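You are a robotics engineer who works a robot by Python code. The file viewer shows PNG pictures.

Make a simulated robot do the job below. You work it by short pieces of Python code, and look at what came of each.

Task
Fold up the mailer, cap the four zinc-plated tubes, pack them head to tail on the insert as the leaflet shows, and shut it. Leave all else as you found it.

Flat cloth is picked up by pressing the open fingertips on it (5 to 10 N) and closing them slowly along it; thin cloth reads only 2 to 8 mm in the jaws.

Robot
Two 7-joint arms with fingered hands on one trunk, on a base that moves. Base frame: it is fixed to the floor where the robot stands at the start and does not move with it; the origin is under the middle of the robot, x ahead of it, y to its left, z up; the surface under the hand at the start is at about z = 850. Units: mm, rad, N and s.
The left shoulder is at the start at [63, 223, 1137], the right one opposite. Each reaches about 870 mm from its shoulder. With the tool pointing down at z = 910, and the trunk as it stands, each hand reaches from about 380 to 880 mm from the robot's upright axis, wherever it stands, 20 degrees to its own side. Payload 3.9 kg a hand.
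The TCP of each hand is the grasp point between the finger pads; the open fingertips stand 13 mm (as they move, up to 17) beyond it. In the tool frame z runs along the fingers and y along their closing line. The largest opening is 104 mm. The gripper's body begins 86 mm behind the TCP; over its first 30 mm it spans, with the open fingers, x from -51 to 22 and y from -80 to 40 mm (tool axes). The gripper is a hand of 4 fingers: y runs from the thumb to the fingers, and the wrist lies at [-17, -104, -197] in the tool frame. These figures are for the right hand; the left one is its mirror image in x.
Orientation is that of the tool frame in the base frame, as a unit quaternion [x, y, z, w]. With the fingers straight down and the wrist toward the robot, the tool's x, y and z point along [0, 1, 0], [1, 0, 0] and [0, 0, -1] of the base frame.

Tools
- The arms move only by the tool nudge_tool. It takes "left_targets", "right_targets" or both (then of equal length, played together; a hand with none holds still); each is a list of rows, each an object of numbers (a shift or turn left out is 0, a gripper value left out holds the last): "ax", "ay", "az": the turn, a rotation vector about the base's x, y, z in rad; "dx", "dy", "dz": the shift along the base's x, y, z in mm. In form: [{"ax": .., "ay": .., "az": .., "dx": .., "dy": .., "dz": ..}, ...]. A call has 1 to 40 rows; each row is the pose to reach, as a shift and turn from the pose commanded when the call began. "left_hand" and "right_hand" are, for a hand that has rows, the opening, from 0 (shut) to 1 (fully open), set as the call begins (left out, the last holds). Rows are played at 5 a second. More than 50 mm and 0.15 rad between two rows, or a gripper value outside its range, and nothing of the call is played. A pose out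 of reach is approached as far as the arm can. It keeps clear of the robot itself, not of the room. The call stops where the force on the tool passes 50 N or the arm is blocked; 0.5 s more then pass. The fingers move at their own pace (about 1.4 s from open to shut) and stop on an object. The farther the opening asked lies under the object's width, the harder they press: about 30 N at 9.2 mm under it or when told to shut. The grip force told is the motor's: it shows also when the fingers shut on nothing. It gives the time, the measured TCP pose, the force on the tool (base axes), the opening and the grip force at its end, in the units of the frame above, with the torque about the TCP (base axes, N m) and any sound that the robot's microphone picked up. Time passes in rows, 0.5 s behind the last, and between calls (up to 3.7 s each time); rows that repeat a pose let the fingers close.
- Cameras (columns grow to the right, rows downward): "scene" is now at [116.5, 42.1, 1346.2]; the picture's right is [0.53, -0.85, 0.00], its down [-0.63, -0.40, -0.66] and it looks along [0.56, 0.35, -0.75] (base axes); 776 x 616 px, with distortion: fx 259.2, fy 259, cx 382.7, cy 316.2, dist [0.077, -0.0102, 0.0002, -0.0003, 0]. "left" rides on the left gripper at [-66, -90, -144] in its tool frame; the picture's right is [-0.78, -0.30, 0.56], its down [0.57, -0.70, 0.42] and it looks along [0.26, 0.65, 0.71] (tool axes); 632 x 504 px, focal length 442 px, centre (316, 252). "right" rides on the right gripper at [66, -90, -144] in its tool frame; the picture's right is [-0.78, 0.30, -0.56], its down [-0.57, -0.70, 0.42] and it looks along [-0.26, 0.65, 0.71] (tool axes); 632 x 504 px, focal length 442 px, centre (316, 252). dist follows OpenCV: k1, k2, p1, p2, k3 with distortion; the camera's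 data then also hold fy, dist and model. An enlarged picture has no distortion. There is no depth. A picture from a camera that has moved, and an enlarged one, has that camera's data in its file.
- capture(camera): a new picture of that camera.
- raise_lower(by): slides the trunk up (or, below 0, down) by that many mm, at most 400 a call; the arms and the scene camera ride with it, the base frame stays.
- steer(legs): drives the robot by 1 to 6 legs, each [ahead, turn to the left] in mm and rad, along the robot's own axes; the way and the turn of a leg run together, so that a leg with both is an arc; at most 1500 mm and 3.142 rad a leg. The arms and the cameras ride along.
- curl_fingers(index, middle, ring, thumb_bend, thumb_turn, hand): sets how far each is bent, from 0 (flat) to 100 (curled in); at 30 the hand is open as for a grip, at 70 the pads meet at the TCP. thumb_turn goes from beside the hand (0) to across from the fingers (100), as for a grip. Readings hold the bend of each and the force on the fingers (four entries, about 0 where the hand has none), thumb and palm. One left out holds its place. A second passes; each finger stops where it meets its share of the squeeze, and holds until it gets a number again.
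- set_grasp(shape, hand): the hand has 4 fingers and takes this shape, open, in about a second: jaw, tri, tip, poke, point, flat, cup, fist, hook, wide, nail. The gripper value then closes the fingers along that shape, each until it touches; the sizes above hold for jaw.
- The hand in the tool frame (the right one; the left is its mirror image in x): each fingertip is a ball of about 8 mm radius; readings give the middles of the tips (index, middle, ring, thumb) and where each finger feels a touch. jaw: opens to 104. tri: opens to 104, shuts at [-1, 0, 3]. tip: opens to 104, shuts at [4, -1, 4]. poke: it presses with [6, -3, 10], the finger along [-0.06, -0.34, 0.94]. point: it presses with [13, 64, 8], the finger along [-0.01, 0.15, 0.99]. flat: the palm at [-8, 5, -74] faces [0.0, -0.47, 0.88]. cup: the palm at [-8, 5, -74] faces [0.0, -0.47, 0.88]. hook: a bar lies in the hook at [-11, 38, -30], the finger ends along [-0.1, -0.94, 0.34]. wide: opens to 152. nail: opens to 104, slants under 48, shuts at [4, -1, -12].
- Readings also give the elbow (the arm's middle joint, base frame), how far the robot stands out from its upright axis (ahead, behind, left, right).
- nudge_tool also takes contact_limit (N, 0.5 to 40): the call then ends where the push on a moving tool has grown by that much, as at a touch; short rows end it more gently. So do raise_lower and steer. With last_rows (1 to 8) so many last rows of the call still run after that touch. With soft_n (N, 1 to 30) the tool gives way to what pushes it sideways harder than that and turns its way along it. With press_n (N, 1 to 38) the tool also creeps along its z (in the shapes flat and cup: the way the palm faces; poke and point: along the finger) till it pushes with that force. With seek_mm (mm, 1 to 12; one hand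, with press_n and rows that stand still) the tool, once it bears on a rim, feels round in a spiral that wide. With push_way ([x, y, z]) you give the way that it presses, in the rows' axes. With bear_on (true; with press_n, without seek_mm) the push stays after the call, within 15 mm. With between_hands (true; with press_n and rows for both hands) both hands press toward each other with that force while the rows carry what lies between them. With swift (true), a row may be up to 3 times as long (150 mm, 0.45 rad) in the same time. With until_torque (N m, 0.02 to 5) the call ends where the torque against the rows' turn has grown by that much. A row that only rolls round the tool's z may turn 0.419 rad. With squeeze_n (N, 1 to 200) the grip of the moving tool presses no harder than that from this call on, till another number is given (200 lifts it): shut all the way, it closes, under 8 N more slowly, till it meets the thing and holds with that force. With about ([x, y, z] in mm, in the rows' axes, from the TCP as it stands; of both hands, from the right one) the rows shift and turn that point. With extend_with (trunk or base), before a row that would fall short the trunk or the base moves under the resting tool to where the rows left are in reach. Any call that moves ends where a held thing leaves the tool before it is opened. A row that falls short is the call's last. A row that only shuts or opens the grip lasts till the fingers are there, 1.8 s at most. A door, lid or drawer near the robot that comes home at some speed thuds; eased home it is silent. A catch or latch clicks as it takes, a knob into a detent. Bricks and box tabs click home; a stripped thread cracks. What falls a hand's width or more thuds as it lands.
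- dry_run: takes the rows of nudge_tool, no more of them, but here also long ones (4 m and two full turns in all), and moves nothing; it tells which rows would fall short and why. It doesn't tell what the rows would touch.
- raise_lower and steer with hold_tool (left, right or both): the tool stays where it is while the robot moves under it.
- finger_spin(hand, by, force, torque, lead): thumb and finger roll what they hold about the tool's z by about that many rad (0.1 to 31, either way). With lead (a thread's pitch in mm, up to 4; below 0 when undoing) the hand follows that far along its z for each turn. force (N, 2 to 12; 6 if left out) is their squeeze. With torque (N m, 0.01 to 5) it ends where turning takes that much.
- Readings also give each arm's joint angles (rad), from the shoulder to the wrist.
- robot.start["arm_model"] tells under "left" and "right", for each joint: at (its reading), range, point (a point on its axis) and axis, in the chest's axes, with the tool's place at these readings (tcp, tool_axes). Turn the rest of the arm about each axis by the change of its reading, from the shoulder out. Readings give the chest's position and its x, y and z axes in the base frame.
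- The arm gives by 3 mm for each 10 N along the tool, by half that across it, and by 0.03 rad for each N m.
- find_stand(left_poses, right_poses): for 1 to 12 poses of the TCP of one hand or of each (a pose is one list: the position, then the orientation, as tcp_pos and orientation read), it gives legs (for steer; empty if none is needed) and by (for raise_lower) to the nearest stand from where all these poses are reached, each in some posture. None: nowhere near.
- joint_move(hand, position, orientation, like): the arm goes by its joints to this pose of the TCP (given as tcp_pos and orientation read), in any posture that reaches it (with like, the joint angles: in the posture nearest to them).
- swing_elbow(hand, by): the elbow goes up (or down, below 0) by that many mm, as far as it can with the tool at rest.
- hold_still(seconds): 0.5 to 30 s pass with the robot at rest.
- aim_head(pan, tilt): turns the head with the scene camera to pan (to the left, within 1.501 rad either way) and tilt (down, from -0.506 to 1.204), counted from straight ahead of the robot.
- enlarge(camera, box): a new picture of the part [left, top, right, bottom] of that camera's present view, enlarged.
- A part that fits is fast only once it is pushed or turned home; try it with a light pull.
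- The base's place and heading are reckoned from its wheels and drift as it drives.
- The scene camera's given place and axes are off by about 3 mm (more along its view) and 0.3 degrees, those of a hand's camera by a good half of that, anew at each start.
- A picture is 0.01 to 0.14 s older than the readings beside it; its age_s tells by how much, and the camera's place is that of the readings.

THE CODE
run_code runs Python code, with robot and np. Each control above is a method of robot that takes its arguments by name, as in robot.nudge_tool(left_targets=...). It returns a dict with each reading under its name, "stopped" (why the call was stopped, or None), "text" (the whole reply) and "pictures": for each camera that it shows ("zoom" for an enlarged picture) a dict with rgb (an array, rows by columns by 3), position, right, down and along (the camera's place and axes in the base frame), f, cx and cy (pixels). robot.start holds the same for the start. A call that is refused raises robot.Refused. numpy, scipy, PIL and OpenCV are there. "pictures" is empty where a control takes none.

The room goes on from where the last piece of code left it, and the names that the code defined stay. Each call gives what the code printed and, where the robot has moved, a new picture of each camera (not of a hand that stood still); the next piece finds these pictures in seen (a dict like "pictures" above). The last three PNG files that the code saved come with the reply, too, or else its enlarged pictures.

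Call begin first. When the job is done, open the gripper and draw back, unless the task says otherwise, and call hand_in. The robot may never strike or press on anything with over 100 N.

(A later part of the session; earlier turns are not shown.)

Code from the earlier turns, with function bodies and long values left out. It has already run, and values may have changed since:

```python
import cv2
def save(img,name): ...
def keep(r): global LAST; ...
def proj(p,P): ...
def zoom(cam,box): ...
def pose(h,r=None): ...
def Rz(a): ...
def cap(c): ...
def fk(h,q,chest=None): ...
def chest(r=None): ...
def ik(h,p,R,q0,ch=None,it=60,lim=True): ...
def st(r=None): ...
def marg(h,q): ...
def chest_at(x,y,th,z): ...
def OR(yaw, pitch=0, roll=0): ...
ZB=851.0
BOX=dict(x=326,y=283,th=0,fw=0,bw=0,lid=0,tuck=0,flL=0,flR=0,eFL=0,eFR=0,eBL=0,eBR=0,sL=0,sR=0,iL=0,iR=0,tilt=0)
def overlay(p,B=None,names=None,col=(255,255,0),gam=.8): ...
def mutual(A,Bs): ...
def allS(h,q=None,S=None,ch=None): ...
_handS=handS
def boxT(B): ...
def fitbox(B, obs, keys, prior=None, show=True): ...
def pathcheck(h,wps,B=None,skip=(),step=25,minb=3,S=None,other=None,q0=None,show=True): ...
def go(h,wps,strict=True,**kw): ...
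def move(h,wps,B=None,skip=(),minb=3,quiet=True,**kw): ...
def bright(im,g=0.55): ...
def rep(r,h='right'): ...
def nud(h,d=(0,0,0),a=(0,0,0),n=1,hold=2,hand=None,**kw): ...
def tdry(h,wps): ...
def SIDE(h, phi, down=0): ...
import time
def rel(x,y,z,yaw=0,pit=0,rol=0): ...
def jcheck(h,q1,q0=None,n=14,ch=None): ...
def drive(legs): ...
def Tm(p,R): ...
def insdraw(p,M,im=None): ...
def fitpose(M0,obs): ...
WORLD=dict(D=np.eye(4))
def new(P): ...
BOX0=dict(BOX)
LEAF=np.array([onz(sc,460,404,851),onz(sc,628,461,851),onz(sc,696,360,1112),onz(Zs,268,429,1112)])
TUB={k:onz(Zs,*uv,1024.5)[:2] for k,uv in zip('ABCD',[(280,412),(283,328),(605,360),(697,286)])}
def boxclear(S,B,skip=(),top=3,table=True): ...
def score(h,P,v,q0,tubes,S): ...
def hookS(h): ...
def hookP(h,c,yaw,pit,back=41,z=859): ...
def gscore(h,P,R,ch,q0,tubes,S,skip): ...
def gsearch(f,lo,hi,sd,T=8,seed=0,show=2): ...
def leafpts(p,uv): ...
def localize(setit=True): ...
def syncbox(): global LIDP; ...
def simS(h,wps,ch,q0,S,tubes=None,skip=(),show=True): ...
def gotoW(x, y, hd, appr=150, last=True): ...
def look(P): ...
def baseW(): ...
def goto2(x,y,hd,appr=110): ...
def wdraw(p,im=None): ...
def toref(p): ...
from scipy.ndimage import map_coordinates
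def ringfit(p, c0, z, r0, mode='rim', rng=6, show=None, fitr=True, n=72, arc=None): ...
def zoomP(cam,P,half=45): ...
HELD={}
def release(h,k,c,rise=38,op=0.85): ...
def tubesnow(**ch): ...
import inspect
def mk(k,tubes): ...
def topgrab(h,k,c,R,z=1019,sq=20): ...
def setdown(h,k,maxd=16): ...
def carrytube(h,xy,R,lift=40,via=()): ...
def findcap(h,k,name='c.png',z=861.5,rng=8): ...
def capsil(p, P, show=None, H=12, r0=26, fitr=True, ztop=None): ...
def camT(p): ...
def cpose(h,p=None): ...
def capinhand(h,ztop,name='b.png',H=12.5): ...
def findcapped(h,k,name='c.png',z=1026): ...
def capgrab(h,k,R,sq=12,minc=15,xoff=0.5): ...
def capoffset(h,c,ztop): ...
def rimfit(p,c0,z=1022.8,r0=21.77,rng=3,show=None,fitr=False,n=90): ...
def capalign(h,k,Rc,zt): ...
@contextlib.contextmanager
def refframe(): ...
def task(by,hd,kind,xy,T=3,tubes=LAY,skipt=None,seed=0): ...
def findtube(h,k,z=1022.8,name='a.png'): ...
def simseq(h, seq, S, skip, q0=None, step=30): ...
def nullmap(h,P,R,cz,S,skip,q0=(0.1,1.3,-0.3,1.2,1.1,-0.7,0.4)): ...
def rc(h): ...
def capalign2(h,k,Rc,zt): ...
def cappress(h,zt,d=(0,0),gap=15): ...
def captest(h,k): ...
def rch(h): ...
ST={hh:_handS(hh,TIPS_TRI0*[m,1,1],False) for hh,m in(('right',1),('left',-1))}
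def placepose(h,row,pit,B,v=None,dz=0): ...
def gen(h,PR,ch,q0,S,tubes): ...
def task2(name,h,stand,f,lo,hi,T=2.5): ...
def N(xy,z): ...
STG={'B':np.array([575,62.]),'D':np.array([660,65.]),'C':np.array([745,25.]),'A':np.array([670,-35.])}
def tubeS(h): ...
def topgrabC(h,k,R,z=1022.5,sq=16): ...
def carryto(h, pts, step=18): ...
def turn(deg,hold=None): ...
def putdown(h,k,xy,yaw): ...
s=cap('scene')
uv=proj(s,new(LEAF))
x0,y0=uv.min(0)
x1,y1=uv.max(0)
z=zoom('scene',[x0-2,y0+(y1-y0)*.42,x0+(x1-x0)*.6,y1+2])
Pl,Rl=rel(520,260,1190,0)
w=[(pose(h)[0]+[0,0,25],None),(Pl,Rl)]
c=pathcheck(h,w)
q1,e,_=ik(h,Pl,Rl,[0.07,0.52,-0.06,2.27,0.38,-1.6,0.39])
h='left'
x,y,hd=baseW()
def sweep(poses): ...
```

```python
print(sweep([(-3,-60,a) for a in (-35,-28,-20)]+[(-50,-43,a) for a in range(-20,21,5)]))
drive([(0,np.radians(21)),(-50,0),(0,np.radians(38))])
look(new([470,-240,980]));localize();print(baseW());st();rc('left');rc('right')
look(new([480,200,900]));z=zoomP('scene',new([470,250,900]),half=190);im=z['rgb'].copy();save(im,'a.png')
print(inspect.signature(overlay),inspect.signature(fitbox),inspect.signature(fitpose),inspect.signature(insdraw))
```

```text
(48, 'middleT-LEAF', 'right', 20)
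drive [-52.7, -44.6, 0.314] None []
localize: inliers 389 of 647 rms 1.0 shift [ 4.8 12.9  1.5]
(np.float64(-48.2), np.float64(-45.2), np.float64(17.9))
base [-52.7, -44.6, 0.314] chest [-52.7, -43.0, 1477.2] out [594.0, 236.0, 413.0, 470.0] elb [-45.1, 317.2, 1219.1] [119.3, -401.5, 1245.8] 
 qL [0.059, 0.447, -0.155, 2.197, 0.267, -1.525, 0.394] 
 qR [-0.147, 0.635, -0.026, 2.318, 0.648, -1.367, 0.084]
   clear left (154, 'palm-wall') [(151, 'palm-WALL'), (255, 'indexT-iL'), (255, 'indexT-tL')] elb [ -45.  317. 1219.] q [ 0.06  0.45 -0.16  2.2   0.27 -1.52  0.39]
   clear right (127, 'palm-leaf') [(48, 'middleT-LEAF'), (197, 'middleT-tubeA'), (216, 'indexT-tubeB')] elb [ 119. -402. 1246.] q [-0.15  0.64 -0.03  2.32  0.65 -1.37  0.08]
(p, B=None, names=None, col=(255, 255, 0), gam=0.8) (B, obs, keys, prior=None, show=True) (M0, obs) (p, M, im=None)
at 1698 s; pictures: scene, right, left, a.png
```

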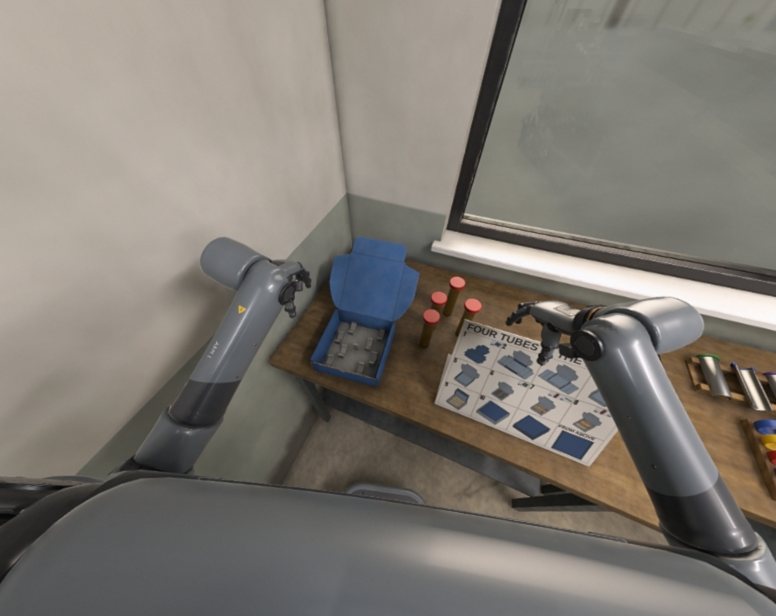

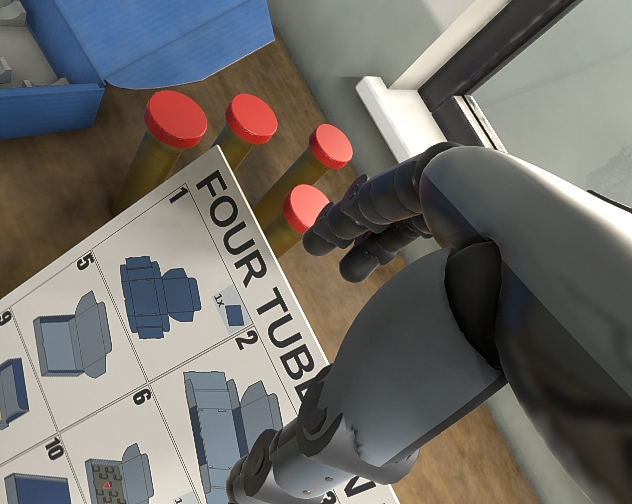

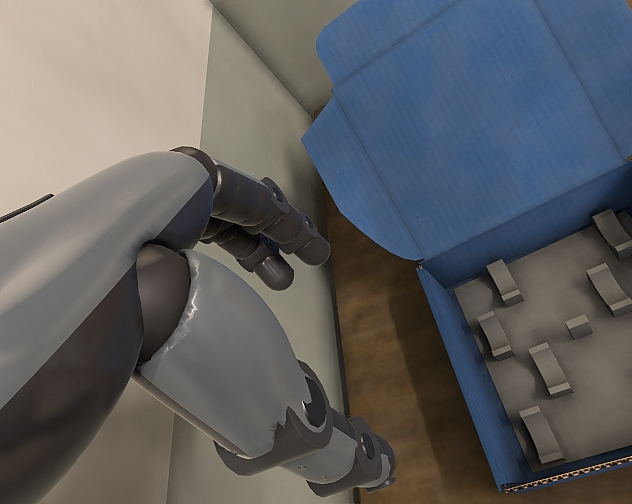

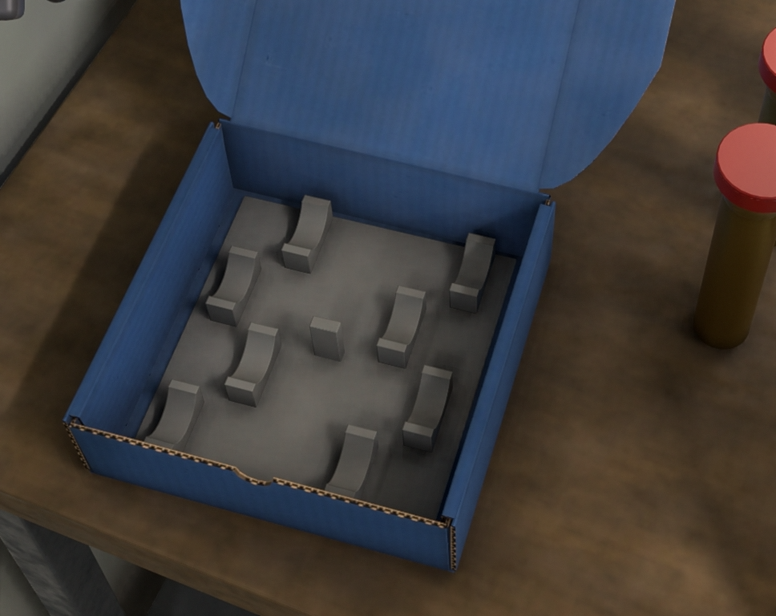

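```python
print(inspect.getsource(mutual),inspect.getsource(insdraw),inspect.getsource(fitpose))
TIPS_JAW70=np.array([[10.8,43,3.6],[-11,43.5,4],[-33.3,43.5,0.4],[0,-44,2.6]])
SJO={hh:_handS(hh,TIPS_JAW70*[m,1,1],False) for hh,m in(('right',1),('left',-1))}
TIPS_TRI52=np.array([[9.5,29,3.9],[-11.4,29,4.2],[-30.5,-4.9,-64],[0,-32,2.8]])
STC={hh:_handS(hh,TIPS_TRI52*[m,1,1],False) for hh,m in(('right',1),('left',-1))}
GD=72 # side TCP below the cap's top
def hopose(top,xy,ztop,yaw,phi):
    side='left' if top=='right' else 'right';Rs=SIDE(side,phi)
    return (np.r_[xy,ztop-2],OR(yaw)),(np.r_[xy,ztop-GD]-Rs.apply([0,0,3.2]),Rs)
def hoscore(top,v,qt,qs):
    side='left' if top=='right' else 'right';x,y,zt,yaw,phi,cz=v;ch=(np.r_[chest()[0][:2],cz],chest()[1]);A,B=hopose(top,(x,y),zt,yaw,phi)
    qt,e1,_=ik(top,*A,qt,ch,it=25);qs,e2,_=ik(side,*B,qs,ch,it=25)
    if e1+e2>2:return -100-e1-e2,qt,qs,None
    St=allS(top,qt,STC[top],ch);Ss=allS(side,qs,SJO[side],ch);mu=mutual(St,Ss);bc=min(boxclear(St,BOX,(),1)[0],boxclear(Ss,BOX,(),1)[0]);m1=marg(top,qt);m2=marg(side,qs)
    return min(mu[0]*2,bc[0],m1[0]*150,m2[0]*150,90),qt,qs,(mu,bc,m1,m2,fk(top,qt,ch)[2][3].round(),fk(side,qs,ch)[2][3].round())
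def hosearch(top,lo,hi,qt0,qs0,T=14,seed=0):
    rs=np.random.RandomState(seed);t0=time.time();lo=np.array(lo,float);hi=np.array(hi,float);pool=[]
    while time.time()-t0<T*.4:
        v=lo+(hi-lo)*rs.rand(6);s,a,b,i=hoscore(top,v,qt0,qs0);pool.append((s,v,a,b,i))
    pool.sort(key=lambda t:-t[0]);pool=pool[:4]
    while time.time()-t0<T:
        k=rs.randint(4);s,v,a,b,i=pool[k];v2=np.clip(v+rs.randn(6)*[30,30,30,10,10,30]*rs.rand(),lo,hi);s2,a2,b2,i2=hoscore(top,v2,qt0,qs0)
        if s2>s:pool[k]=(s2,v2,a2,b2,i2)
    for s,v,a,b,i in sorted(pool,key=lambda t:-t[0]):print('%.0f'%s,v.round(),a.round(2),b.round(2),i)
hosearch('right',[370,60,1060,10,-90,1350],[480,200,1240,110,-20,1480],[0.5,0.6,-0.5,1.7,1.0,-1.0,0.2],[0.2,0.5,-0.5,1.8,-0.3,-0.5,-0.8])
```

```text
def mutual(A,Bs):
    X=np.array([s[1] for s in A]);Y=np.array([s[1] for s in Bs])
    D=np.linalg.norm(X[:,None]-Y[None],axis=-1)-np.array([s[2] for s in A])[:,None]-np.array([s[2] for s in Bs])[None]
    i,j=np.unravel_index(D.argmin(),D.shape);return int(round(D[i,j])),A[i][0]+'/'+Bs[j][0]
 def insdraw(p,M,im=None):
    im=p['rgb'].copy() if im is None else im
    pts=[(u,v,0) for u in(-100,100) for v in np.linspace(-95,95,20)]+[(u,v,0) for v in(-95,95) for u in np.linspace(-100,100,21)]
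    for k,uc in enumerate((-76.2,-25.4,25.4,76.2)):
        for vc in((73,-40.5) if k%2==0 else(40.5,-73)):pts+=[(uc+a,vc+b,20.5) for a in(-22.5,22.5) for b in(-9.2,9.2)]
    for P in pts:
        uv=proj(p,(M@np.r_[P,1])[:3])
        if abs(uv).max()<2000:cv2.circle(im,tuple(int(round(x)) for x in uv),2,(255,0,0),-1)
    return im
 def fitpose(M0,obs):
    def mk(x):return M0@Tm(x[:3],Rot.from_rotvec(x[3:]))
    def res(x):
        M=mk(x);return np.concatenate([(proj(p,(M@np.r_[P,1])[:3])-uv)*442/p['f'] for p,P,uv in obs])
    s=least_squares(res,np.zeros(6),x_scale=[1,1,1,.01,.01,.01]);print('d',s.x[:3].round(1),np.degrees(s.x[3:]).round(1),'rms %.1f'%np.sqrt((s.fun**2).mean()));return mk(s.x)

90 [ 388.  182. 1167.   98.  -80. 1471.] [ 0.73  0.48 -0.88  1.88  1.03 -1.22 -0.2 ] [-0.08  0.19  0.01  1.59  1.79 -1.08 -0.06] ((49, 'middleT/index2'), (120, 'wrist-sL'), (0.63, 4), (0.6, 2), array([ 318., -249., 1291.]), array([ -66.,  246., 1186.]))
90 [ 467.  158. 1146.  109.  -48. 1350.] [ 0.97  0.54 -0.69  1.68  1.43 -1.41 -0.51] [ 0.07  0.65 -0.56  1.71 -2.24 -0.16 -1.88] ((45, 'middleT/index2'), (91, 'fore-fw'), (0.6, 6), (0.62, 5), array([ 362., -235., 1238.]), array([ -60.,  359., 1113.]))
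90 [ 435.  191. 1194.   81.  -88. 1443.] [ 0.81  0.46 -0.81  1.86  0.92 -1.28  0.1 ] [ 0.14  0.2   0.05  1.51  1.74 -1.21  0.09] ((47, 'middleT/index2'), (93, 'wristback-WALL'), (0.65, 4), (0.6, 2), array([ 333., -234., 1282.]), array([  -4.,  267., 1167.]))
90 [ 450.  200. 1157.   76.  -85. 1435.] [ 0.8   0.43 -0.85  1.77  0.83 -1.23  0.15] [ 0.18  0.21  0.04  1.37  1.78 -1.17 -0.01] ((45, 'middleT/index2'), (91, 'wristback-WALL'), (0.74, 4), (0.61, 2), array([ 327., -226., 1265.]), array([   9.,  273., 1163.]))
at 1698 s; pictures: none, as the robot has not moved
```

```python
HO=dict(xy=new([420,110,0])[:2],zt=1150,yaw=80,phi=-76)
print(hoscore('right',np.r_[HO['xy'],HO['zt'],HO['yaw'],HO['phi'],1440],[0.8,0.43,-0.85,1.77,0.83,-1.23,0.15],[0.18,0.21,0.04,1.37,1.78,-1.17,0]))
A_,B_=hopose('right',HO['xy'],HO['zt'],HO['yaw'],HO['phi'])
h='right';move(h,[(N((600,-40),1210),OR(50))],step=25);rc(h)
r=keep(robot.raise_lower(by=1440-chest()[0][2]));rc('left');rc('right')
h='left';Pw=B_[0]-B_[1].apply([0,0,120])
w=[(Pw+[0,-30,40],B_[1]),(Pw,B_[1])];c=pathcheck(h,w,S=SJO[h]);print(c['q'].round(2),tdry(h,w)[:200])
for k in 'CA':
  for yaw in (30,50,70):
    print(k,yaw,*simseq('right',[(N(TUB[k],1100),OR(yaw),None),(N(TUB[k],1022),OR(yaw),None)],ST['right'],[('','tube'+k)]))
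```

```text
(63.0, array([ 0.57759036,  0.65796171, -0.78356755,  2.0940828 ,  0.87658601,
       -1.23421761,  0.08123024]), array([-0.12582929,  0.06308676, -0.11784826,  1.70499591,  1.61557909,
       -0.9037383 ,  0.00918158]), ((44, 'middleT/index2'), (99, 'ringT-tubeB'), (0.42, 4), (0.46, 2), array([ 298., -314., 1256.]), array([ -67.,  202., 1150.])))
right box (53, 'indexT-LEAF') other (342, 'cam/cam') room (127, 'palm-leaf') marg (0.24, 4) e0
   clear right (166, 'palm-leaf') [(92, 'thumbT-LEAF'), (172, 'middleT-tubeA'), (175, 'indexT-tubeD')] elb [ 278. -317. 1276.] q [ 0.47  0.58 -0.28  1.83  0.76 -1.39  0.01]
   clear left (154, 'palm-wall') [(151, 'palm-WALL'), (220, 'indexT-iL'), (220, 'indexT-sL')] elb [ -45.  320. 1180.] q [ 0.06  0.45 -0.16  2.2   0.26 -1.52  0.39]
   clear right (134, 'palm-leaf') [(60, 'thumbT-LEAF'), (138, 'middleT-tubeA'), (141, 'indexT-tubeD')] elb [ 275. -315. 1236.] q [ 0.46  0.58 -0.28  1.83  0.75 -1.4   0.  ]
left box (88, 'wristback-WALL') other (262, 'indexT/indexT') room (88, 'wristback-wall') marg (0.3, 2) e0
[-0.04 -0.04  0.32  1.62  1.54 -1.32  0.  ] every row is in reach
left fingertips at the last pose, as now bent (base frame): [[433.0, 238.0, 1089.0], [433.0, 238.0, 1067.0], [367.0, 281.0, 1048.0], [340.0, 216.0, 1078.0]]
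C 30 (27, 'thumbD-tubeA') (0.26, 4) 0 [ 1.1   0.19 -0.65  0.3   0.83 -0.63  0.01] [ 346. -129. 1335.]
C 50 (5, 'thumbD-tubeA') (0.3, 4) 28 [ 1.12  0.38 -1.13  0.5   1.58 -0.66 -0.44] [ 361. -173. 1341.]
C 70 (-8, 'thumb3-tubeA') (0.09, 4) 53 [ 1.21  0.23 -0.8   0.12  1.65 -0.9  -1.13] [ 356. -124. 1364.]
A 30 (23, 'indexD-tubeC') (0.61, 6) 0 [ 0.5   0.41 -0.39  1.29  0.45 -0.98  0.19] [ 274. -267. 1222.]
A 50 (19, 'middleD-tubeC') (0.61, 6) 0 [ 0.57  0.46 -0.37  1.21  0.8  -0.99 -0.3 ] [ 292. -271. 1239.]
A 70 (22, 'middleD-tubeC') (0.61, 6) 0 [ 0.69  0.47 -0.36  1.02  1.1  -1.1  -0.8 ] [ 318. -258. 1265.]
at 1701 s; pictures: scene, right, left
```

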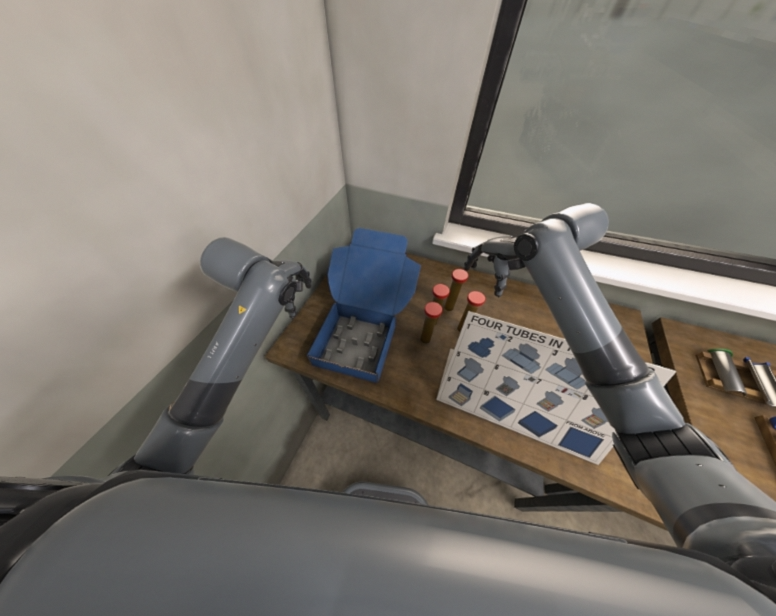

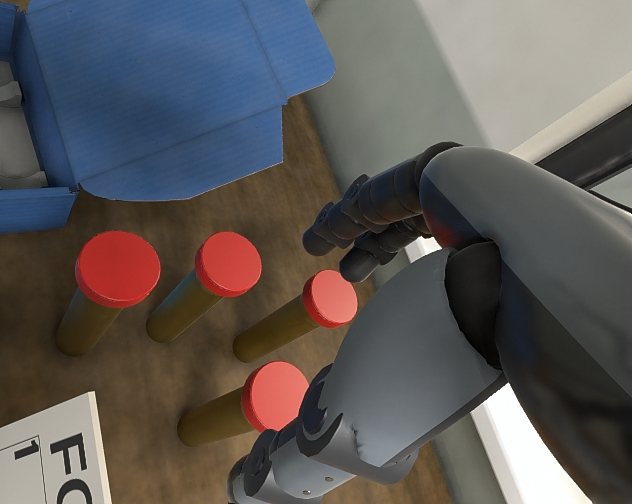

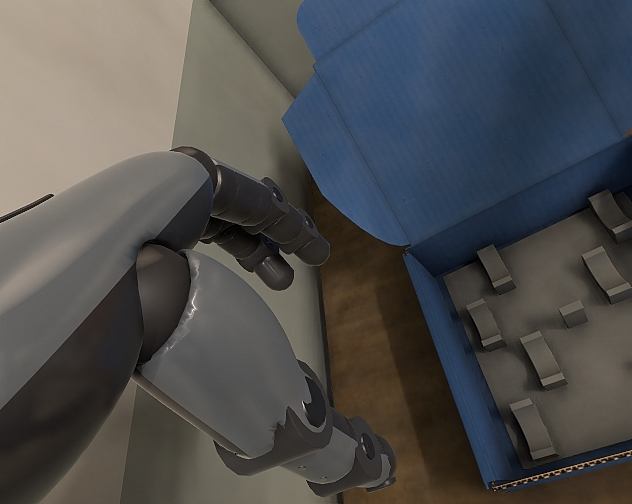

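```python
h='left'
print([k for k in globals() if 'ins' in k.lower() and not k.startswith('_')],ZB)
move(h,[(np.array([375,315,1135.]),OR(2,-8))],step=20,hold=3);rc(h);keep(robot.hold_still(seconds=.5))
pL=cap(h);uv=proj(pL,new([445,276,880]));print(uv)
zL=zoom(h,[300,110,632,376]);
MI=boxT(BOX)@Tm([2,1,0],Rz(0));print(MI[:3,3])
for zp in (0,):
    save(insdraw(zL,MI@Tm([0,0,3],Rz(0)),bright(zL['rgb'],0.7) if 'bright' in globals() else None),'a.png')
```

```text
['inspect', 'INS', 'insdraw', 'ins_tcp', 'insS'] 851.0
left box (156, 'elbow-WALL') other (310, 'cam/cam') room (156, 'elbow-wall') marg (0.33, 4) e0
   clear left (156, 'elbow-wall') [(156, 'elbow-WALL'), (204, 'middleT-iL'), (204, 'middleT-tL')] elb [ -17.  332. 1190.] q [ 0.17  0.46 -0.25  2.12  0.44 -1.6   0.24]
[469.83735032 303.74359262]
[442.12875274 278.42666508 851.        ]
at 1703 s; pictures: scene, left, a.png
```

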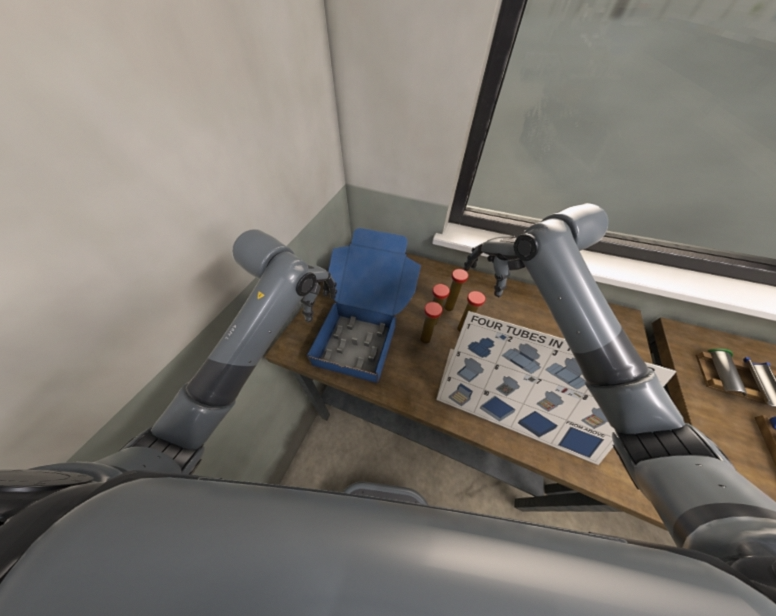

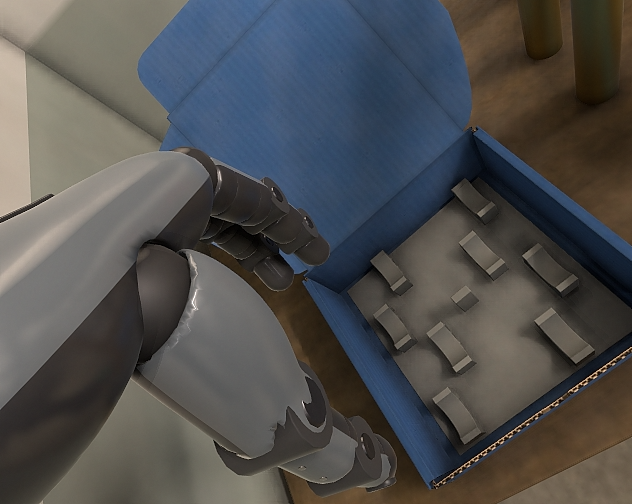

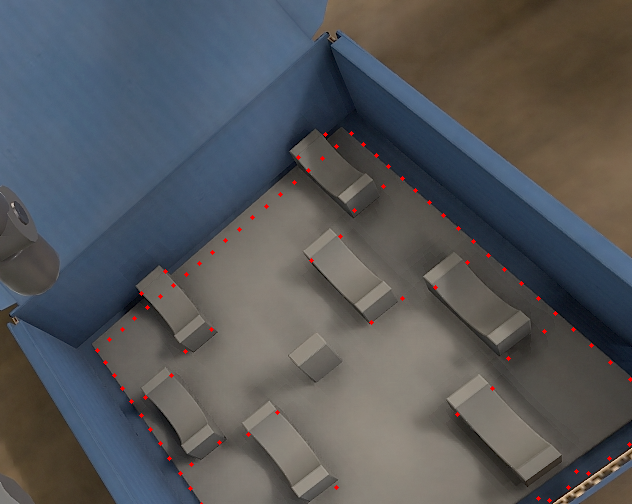

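```python
h='left'
V1=[zoom(h,[330,160,560,344]),zoom(h,[400,280,632,466])]
move(h,[(np.array([400,215,1100.]),OR(45,-8))],step=20,hold=3);rc(h);keep(robot.hold_still(seconds=.5))
pL=cap(h);uv=proj(pL,new([445,276,880]));print(uv)
x0=int(np.clip(uv[0]-170,0,632-340));y0=int(np.clip(uv[1]-136,0,504-272));V2=[zoom(h,[x0,y0,x0+340,y0+272])]
SAD=[(uc,vc) for k,uc in enumerate((-76.2,-25.4,25.4,76.2)) for vc in((73,-40.5) if k%2==0 else(40.5,-73))]
def sadpts(L=22.5,W=9.2,w=7):
    P=[];D=[]
    for uc,vc in SAD:
        for sg in(-1,1):
            for a in(L,L-w):
                for b in np.linspace(-W*.8,W*.8,6):P.append((uc+sg*a,vc+b,0));D.append((0,1,0))
            for b in(-W,W):
                for a in np.linspace(L-w*.85,L-w*.15,3):P.append((uc+sg*a,vc+b,0));D.append((1,0,0))
    return np.array(P),np.array(D,float)
def gradims(p,s):
    g=cv2.GaussianBlur(np.log(p['rgb'].astype(float).mean(-1)+10),(0,0),s);return cv2.Sobel(g,cv2.CV_64F,1,0),cv2.Sobel(g,cv2.CV_64F,0,1)
def insfit(views,x0,free=(0,1,2,3),sig=(5,2.5,1.3)):
    from scipy.optimize import minimize
    x=np.array(x0,float)
    for s in sig:
        G=[gradims(p,s) for p in views]
        def cost(y):
            v=x.copy();v[list(free)]=y;M=Tm([v[0],v[1],v[3]],Rz(v[2]));P,D=sadpts(*v[4:7]);W=P@M[:3,:3].T+M[:3,3];W2=W+D@M[:3,:3].T;t=0
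            for p,(gx,gy) in zip(views,G):
                a=proj(p,W);d=proj(p,W2)-a;d/=np.linalg.norm(d,axis=1)[:,None];co=[a[:,1],a[:,0]]
                t+=np.sqrt(np.abs(map_coordinates(gx,co,order=1)*-d[:,1]+map_coordinates(gy,co,order=1)*d[:,0])+1e-4).sum()
            return -t
        r=minimize(cost,x[list(free)],method='Nelder-Mead',options=dict(initial_simplex=np.r_[[x[list(free)]],x[list(free)]+np.eye(len(free))*s*.4],xatol=.02,fatol=.01,maxiter=900));x[list(free)]=r.x
    return x,-r.fun
def insshow(p,x,name):
    im=bright(p['rgb'],0.7).copy();M=Tm([x[0],x[1],x[3]],Rz(x[2]));P,D=sadpts(*x[4:7])
    for a in proj(p,P@M[:3,:3].T+M[:3,3]):
        if abs(a).max()<2000:cv2.circle(im,tuple(int(round(t)) for t in a),1,(255,0,0),-1)
    save(im,name)
res=[insfit(V1+V2,[MI[0,3]+a,MI[1,3]+b,BOX['th'],z,22.5,9.2,7]) for a in(0,4) for b in(-3,3) for z in(875,879)]
for x,s in res:print(x.round(1),round(s))
xI=max(res,key=lambda t:t[1])[0];xI,s=insfit(V1+V2,xI,free=(0,1,2,3,4,5,6),sig=(1.3,));print(xI.round(2),s)
insshow(V1[0],xI,'a.png');insshow(V2[0],xI,'b.png')
```

```text
left box (165, 'elbow-WALL') other (165, 'cam/cam') room (165, 'elbow-wall') marg (0.23, 6) e0
   clear left (214, 'cam-leaf') [(174, 'indexT-iR'), (174, 'indexT-tR'), (177, 'indexT-sR')] elb [  27.  253. 1169.] q [ 0.25  0.2  -0.6   1.93 -0.16 -1.8   1.09]
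[398.22148068 319.61763831]
[450.1 279.2   8.9 870.7  22.5   9.2   7. ] 399
[450.  279.2   8.9 870.7  22.5   9.2   7. ] 399
[450.  279.2   8.9 870.7  22.5   9.2   7. ] 399
[450.1 279.2   8.9 870.7  22.5   9.2   7. ] 399
[450.1 279.3   8.9 870.6  22.5   9.2   7. ] 399
[450.  279.2   8.9 870.7  22.5   9.2   7. ] 399
[450.1 279.2   8.9 870.7  22.5   9.2   7. ] 399
[450.  279.2   8.9 870.7  22.5   9.2   7. ] 399
[450.03 279.29   8.92 870.73  22.7    9.04   7.25] 406.8261952027176
at 1706 s; pictures: scene, left, a.png, b.png
```

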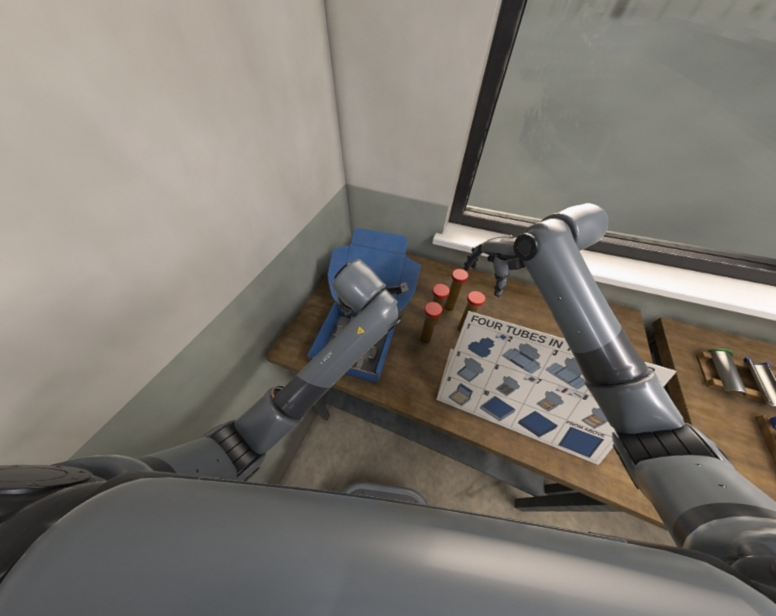

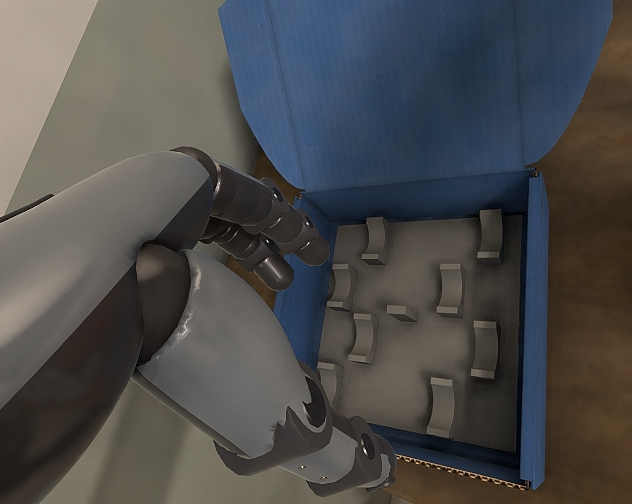

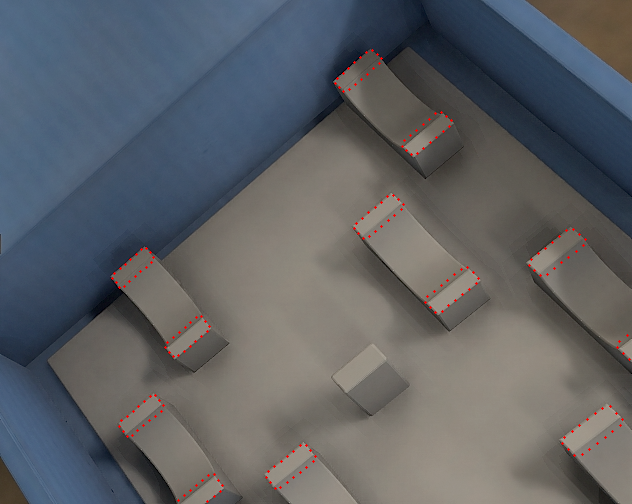

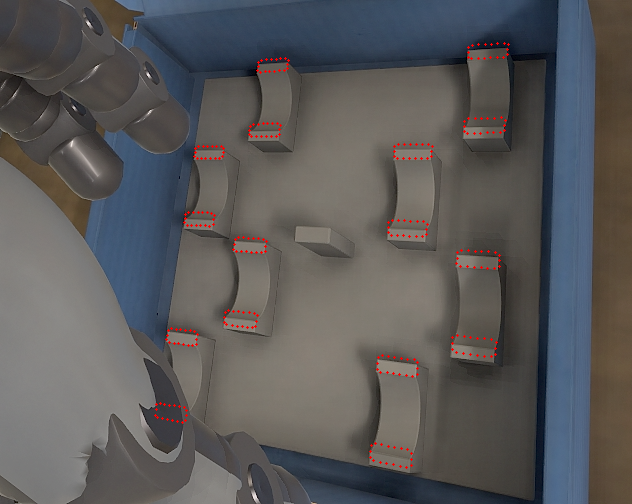

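```python
h='left'
xI2,s=insfit(V1+V2,[448,279.3,8.9,875,22.5,9.1,5.5],free=(0,1,2),sig=(2.5,1.3));print(xI2.round(2),s)
def setbox(x,y,th):
    M=WORLD['D']@Tm([x,y,0],Rz(th));BOX0.update(x=M[0,3],y=M[1,3],th=np.degrees(np.arctan2(M[1,0],M[0,0])));syncbox()
d=Rz(8.8).apply([2,1,0]);setbox(448-d[0],279.3-d[1],8.8);print(BOX0)
o=overlay(pL);save(o if isinstance(o,np.ndarray) else pL['rgb'],'a.png')
o=overlay(V2[0]);save(o,'b.png')
```

```text
[448.26 278.54   8.74 875.    22.5    9.1    5.5 ] 372.46148184106175
{'x': np.float64(451.0819331637119), 'y': np.float64(276.75222526100663), 'th': np.float64(8.727128725694032), 'fw': 90.2, 'bw': 89, 'lid': -48, 'tuck': 0, 'flL': 0, 'flR': 0, 'eFL': 90, 'eFR': 90, 'eBL': 90, 'eBR': 90, 'sL': 90, 'sR': 90, 'iL': 180, 'iR': 180, 'tilt': 0, 'ins': 1}
at 1706 s; pictures: a.png, b.png
```

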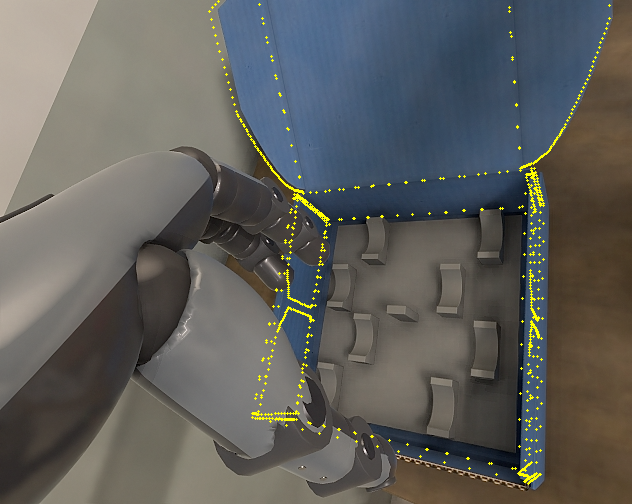

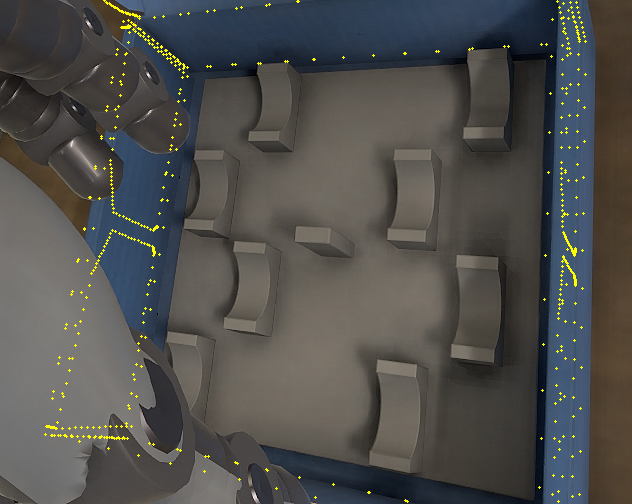

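```python
d=Rz(8.8).apply([4,2.5,0]);setbox(448.3-d[0],278.6-d[1],8.8);MI=Tm([448.3,278.6,0],Rz(8.8))
h='left';keep(robot.set_grasp(shape='jaw',hand=h))
w=[(Pw+[0,-30,40],B_[1]),(Pw,B_[1])];c=pathcheck(h,w,S=SJO[h]);print(c['q'].round(2));assert c['ok']
t=tdry(h,w);assert 'every row' in t,t
r=go(h,w[:1],step=20,quiet=True,hand=0.8);rc(h);r=go(h,w[1:],step=20,quiet=True);rc(h)
h='right'
move(h,[(N(TUB['A'],1130),OR(15))],step=20,hand=0.76);rc(h)
move(h,[(N(TUB['A'],1064),OR(15))],step=15);rc(h)
topgrabC(h,'A',OR(15),sq=16);rc(h)
```

```text
left box (88, 'wristback-WALL') other (177, 'cam/cam') room (88, 'wristback-wall') marg (0.28, 6) e0
[-0.08  0.14  0.15  1.62  1.73 -1.16 -0.01]
   clear left (117, 'wristback-wall') [(117, 'wristback-WALL'), (148, 'palm-fw'), (149, 'wrist-sL')] elb [ -92.  244. 1158.] q [-0.15  0.22  0.02  1.82  1.73 -1.    0.11]
   clear left (87, 'wristback-wall') [(87, 'wristback-WALL'), (107, 'palm-fw'), (109, 'flange-sL')] elb [ -69.  255. 1155.] q [-0.08  0.22  0.08  1.61  1.81 -1.09 -0.02]
right box (57, 'thumbT-LEAF') other (297, 'indexT/indexT') room (129, 'palm-leaf') marg (0.63, 6) e0
   clear right (130, 'fore-leaf') [(90, 'thumbD-LEAF'), (94, 'indexT-tubeA'), (97, 'indexT-tubeC')] elb [ 289. -266. 1232.] q [ 0.56  0.43 -0.35  1.52  0.3  -1.3   0.52]
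right box (32, 'middleT-tubeA') other (268, 'cam/indexT') room (79, 'cam-leaf') marg (0.76, 6) e0
   clear right (81, 'cam-leaf') [(33, 'thumbT-tubeA'), (41, 'indexT-tubeC'), (77, 'indexT-tubeD')] elb [ 276. -265. 1219.] q [ 0.51  0.4  -0.39  1.4   0.25 -1.14  0.52]
capped A [668.  -48.7] r 26.47 inl 67 moved [-1.8 -4.1]
right box (36, 'indexT-tubeC') other (266, 'cam/indexT') room (68, 'cam-leaf') marg (0.8, 2) e0
right box (27, 'indexD-tubeC') other (256, 'cam/indexT') room (44, 'cam-leaf') marg (0.78, 2) e0
None [669.9, -46.9, 1022.7] F [0.1, -0.2, -0.1] op 78.2 0.0 [0.1, 0.0, 0.0, 0.0, 0.1, 0.0] []
None [669.9, -47.1, 1022.4] F [-0.7, -0.8, 0.0] op 43.5 16.5 [8.0, 7.2, 0.0, 0.0, 15.6, 0.1] []
[[7.9, 23.2, 4.4], [-9.4, 23.6, 4.5], None, [-0.4, -26.7, 3.5]]
None [669.3, -47.5, 1038.5] F [-0.3, 0.6, -3.7] op 43.8 15.4 [7.9, 7.1, 0.0, 0.1, 15.0, 0.1] []
weight [0.22, -0.07, -3.14]
   clear right (56, 'cam-leaf') [(42, 'indexD-tubeC'), (58, 'fore-LEAF'), (73, 'indexT-tubeD')] elb [ 268. -259. 1215.] q [ 0.49  0.38 -0.4   1.34  0.22 -1.08  0.53]
at 1722 s; pictures: scene, right, left, c.png
```

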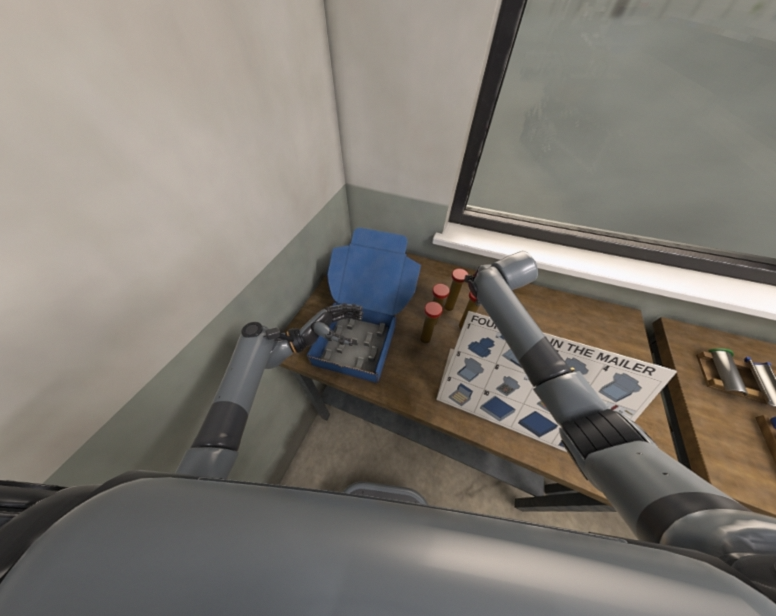

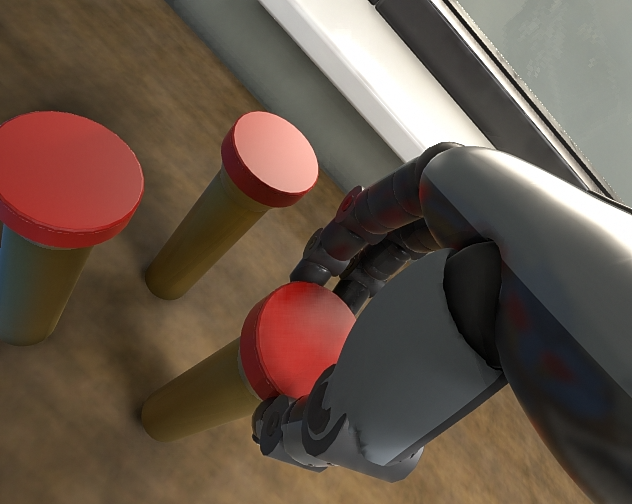

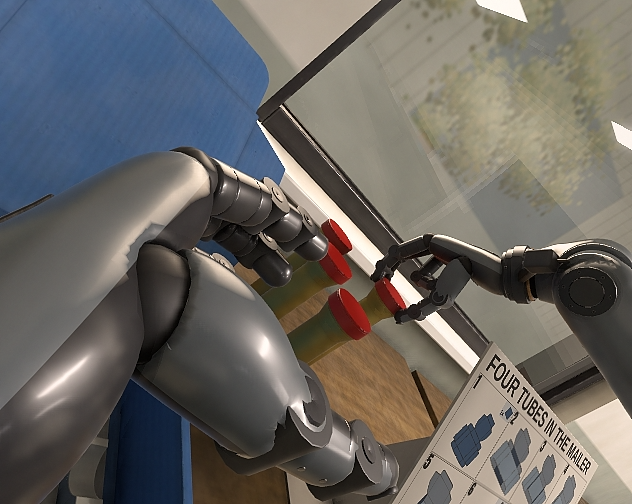

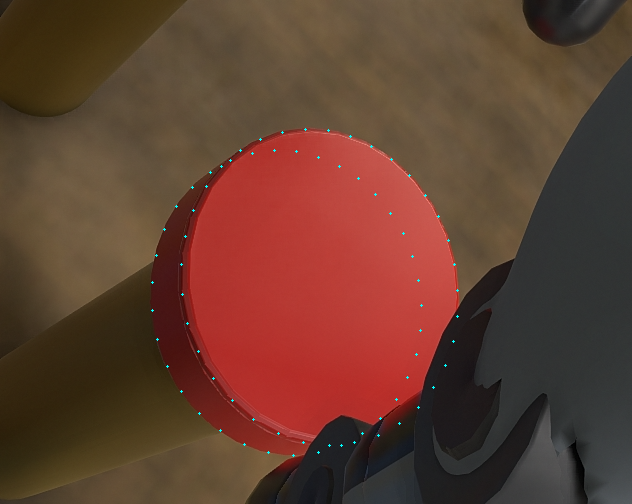

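```python
h='right'
carryto(h,[((674,-46),200,25),((600,50),200,45),((470,100),200,70),((420,110),126,80)],step=14)
r=keep(robot.hold_still(seconds=1));rep(r,h)
Ttube=Tm(*pose(h))@HELD[h]['T'];print(Ttube[:3,3],Ttube[:3,2])
def tubefit(p,M,name=None,zr=(8,135),rng=8):
    # silhouette of the body (r=18) in picture p: returns offsets of the axis across the view at both ends
    im=p['rgb'].astype(float);ax=M[:3,2];out=[]
    for z in np.linspace(*zr,24):
        c=(M@np.array([0,0,z,1]))[:3];v=c-p['position'];n=np.cross(ax,v);n/=np.linalg.norm(n);e=[]
        dist=np.linalg.norm(v-ax*(v@ax));rr=18/np.sqrt(1-(18/dist)**2)
        for sg in(-1,1):
            t=np.arange(-rng,rng,.1);uv=proj(p,c+np.outer(sg*rr+t,n))
            if uv.min()<1 or (uv>np.array(im.shape[1::-1])-2).any():e.append(np.nan);continue
            V=np.stack([map_coordinates(im[...,k],[uv[:,1],uv[:,0]],order=1) for k in range(3)],1);y=(V[:,1]-V[:,2])/(V[:,1]+10);y=cv2.GaussianBlur(y[:,None],(0,0),3)[:,0]
            g=-sg*np.gradient(y);k=g.argmax();e.append(t[k] if g[k]>.006 else np.nan)
        out.append((z,*e))
    out=np.array(out);return out,n
pl=cap('left');im=pl['rgb'].copy()
for z in np.linspace(0,175,15):cv2.circle(im,tuple(int(round(t)) for t in proj(pl,(Ttube@np.array([0,0,z,1]))[:3])),2,(0,255,255),-1)
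save(im,'a.png')
zs=zoomP('scene',(Ttube@np.array([0,0,90,1]))[:3],half=130);im=zs['rgb'].copy()
for z in np.linspace(0,175,15):cv2.circle(im,tuple(int(round(t)) for t in proj(zs,(Ttube@np.array([0,0,z,1]))[:3])),2,(0,255,255),-1)
save(im,'b.png')
```

```text
right box (22, 'held-tubeB') other (92, 'middleD/indexT') room (75, 'cam-leaf') marg (0.43, 6) e0
   clear right (170, 'fore-leaf') [(149, 'thumbT-LEAF'), (189, 'indexT-tubeC'), (196, 'indexT-tubeD')] elb [ 318. -274. 1264.] q [ 0.68  0.51 -0.28  1.6   0.51 -1.45  0.34]
   clear right (177, 'fore-leaf') [(121, 'thumbT-LEAF'), (183, 'indexT-tubeB'), (183, 'middleT-tubeD')] elb [ 312. -247. 1253.] q [ 0.68  0.43 -0.39  1.73  0.6  -1.48  0.21]
   clear right (198, 'elbow-leaf') [(151, 'thumbT-LEAF'), (199, 'middleT-tubeB'), (237, 'middleT-tubeD')] elb [ 290. -251. 1232.] q [ 0.58  0.4  -0.49  2.03  0.75 -1.57  0.06]
   clear right (164, 'palm-leaf') [(149, 'thumbT-LEAF'), (171, 'middleT-tubeB'), (217, 'indexT-iR')] elb [ 250. -273. 1205.] q [ 0.43  0.41 -0.61  2.07  0.73 -1.43 -0.08]
None [414.7, 113.0, 1149.0] F [0.1, 0.5, -3.1] op 43.4 16.1 [8.0, 7.1, 0.1, 0.0, 14.8, 0.0] []
[414.4882629  111.38961543 976.08977962] [ 0.00482166 -0.00459757  0.99997781]
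at 1734 s; pictures: scene, right, a.png, b.png
```

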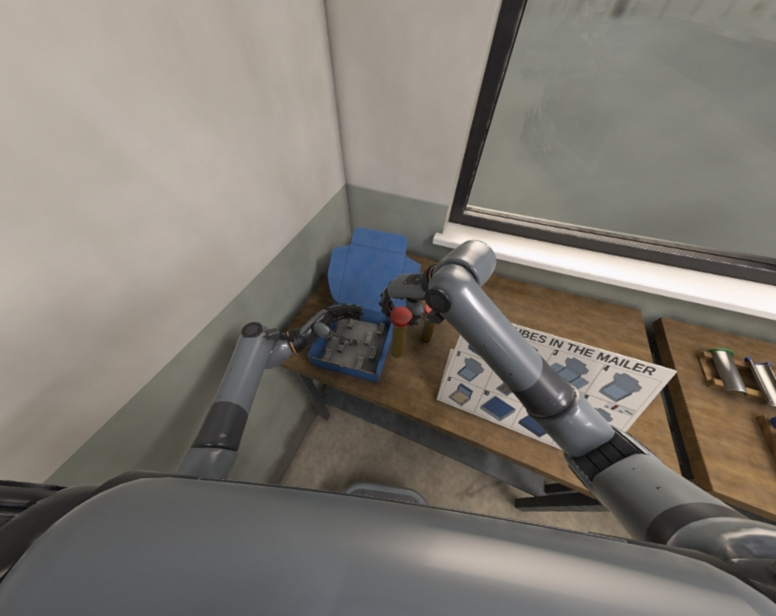

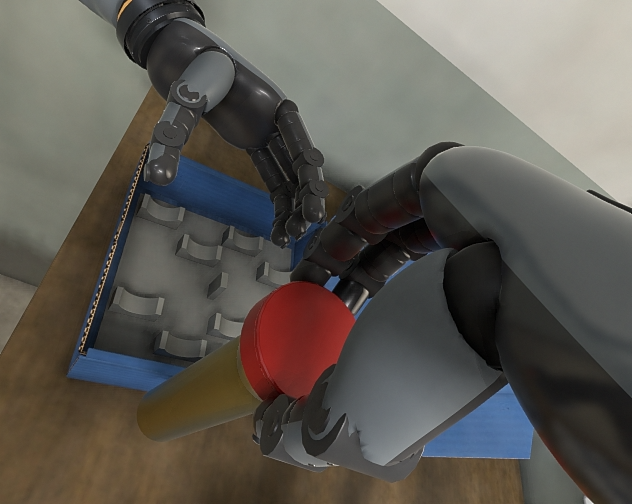

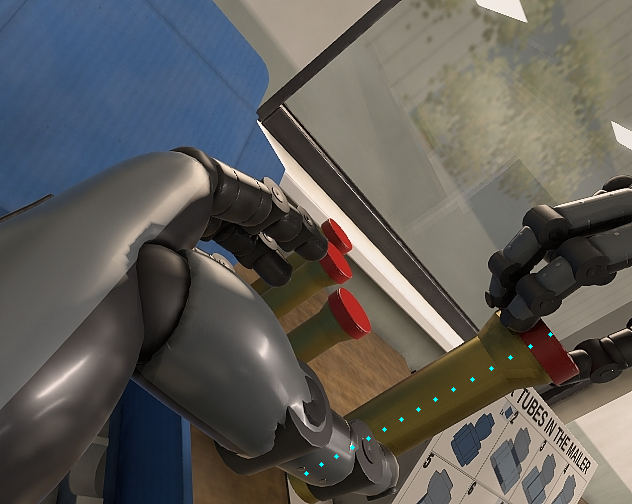

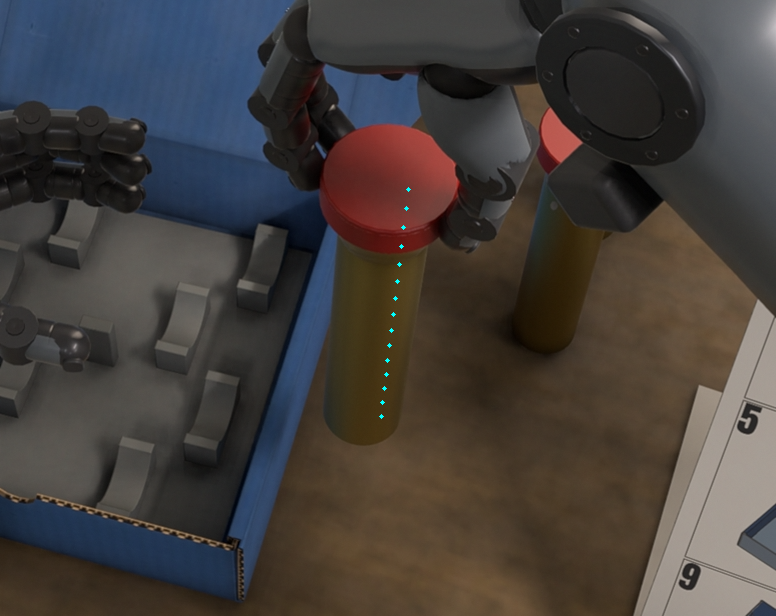

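```python
def sidegrab(side,top,gd,phi,zax=1.5,sq=25):
    Tt=Tm(*pose(top))@HELD[top]['T'];Rs=SIDE(side,phi);P=(Tt@np.array([0,0,175-gd,1]))[:3]-Rs.apply([0,-.5,zax])
    c=pathcheck(side,[(P-Rs.apply([0,0,45]),Rs),(P,Rs)],S=SJO[side]);assert c['ok'];t=tdry(side,[(P,Rs)]);assert 'every row' in t,t
    r=go(side,[(P-Rs.apply([0,0,45]),Rs)],step=15,quiet=True,hand=0.72,squeeze_n=200);assert not r['stopped']
    r=go(side,[(P,Rs)],step=8,hold=3,quiet=True,contact_limit=2);rep(r,side);rep(r,top);assert not r['stopped']
    return Tt
def sideclose(side,top,sq=25):
    r=nud(side,hand=0.0,squeeze_n=sq,hold=9);print(r.get(side+'_touch'),r[side+'_fingertips']);rep(r,top);print(r[side+'_mean force'],r[top+'_mean force'])
Tt=sidegrab('left','right',78,-76)
zs=zoomP('scene',(Tt@np.array([0,0,100,1]))[:3],half=110);save(zs['rgb'],'b.png')
```

```text
left box (97, 'ringT-tubeB') other (49, 'indexT/middleT') room (107, 'wristback-wall') marg (0.47, 2) e0
None [414.7, 111.9, 1072.0] F [0.4, 0.5, 0.5] op 77.4 0.0 [0.0, 0.0, 0.0, 0.0, 0.0, 0.0] []
None [414.7, 113.1, 1148.9] F [0.3, -0.7, -2.9] op 43.4 15.7 [8.2, 7.2, 0.0, 0.0, 14.9, 0.0] []
at 1738 s; pictures: scene, left, b.png
```

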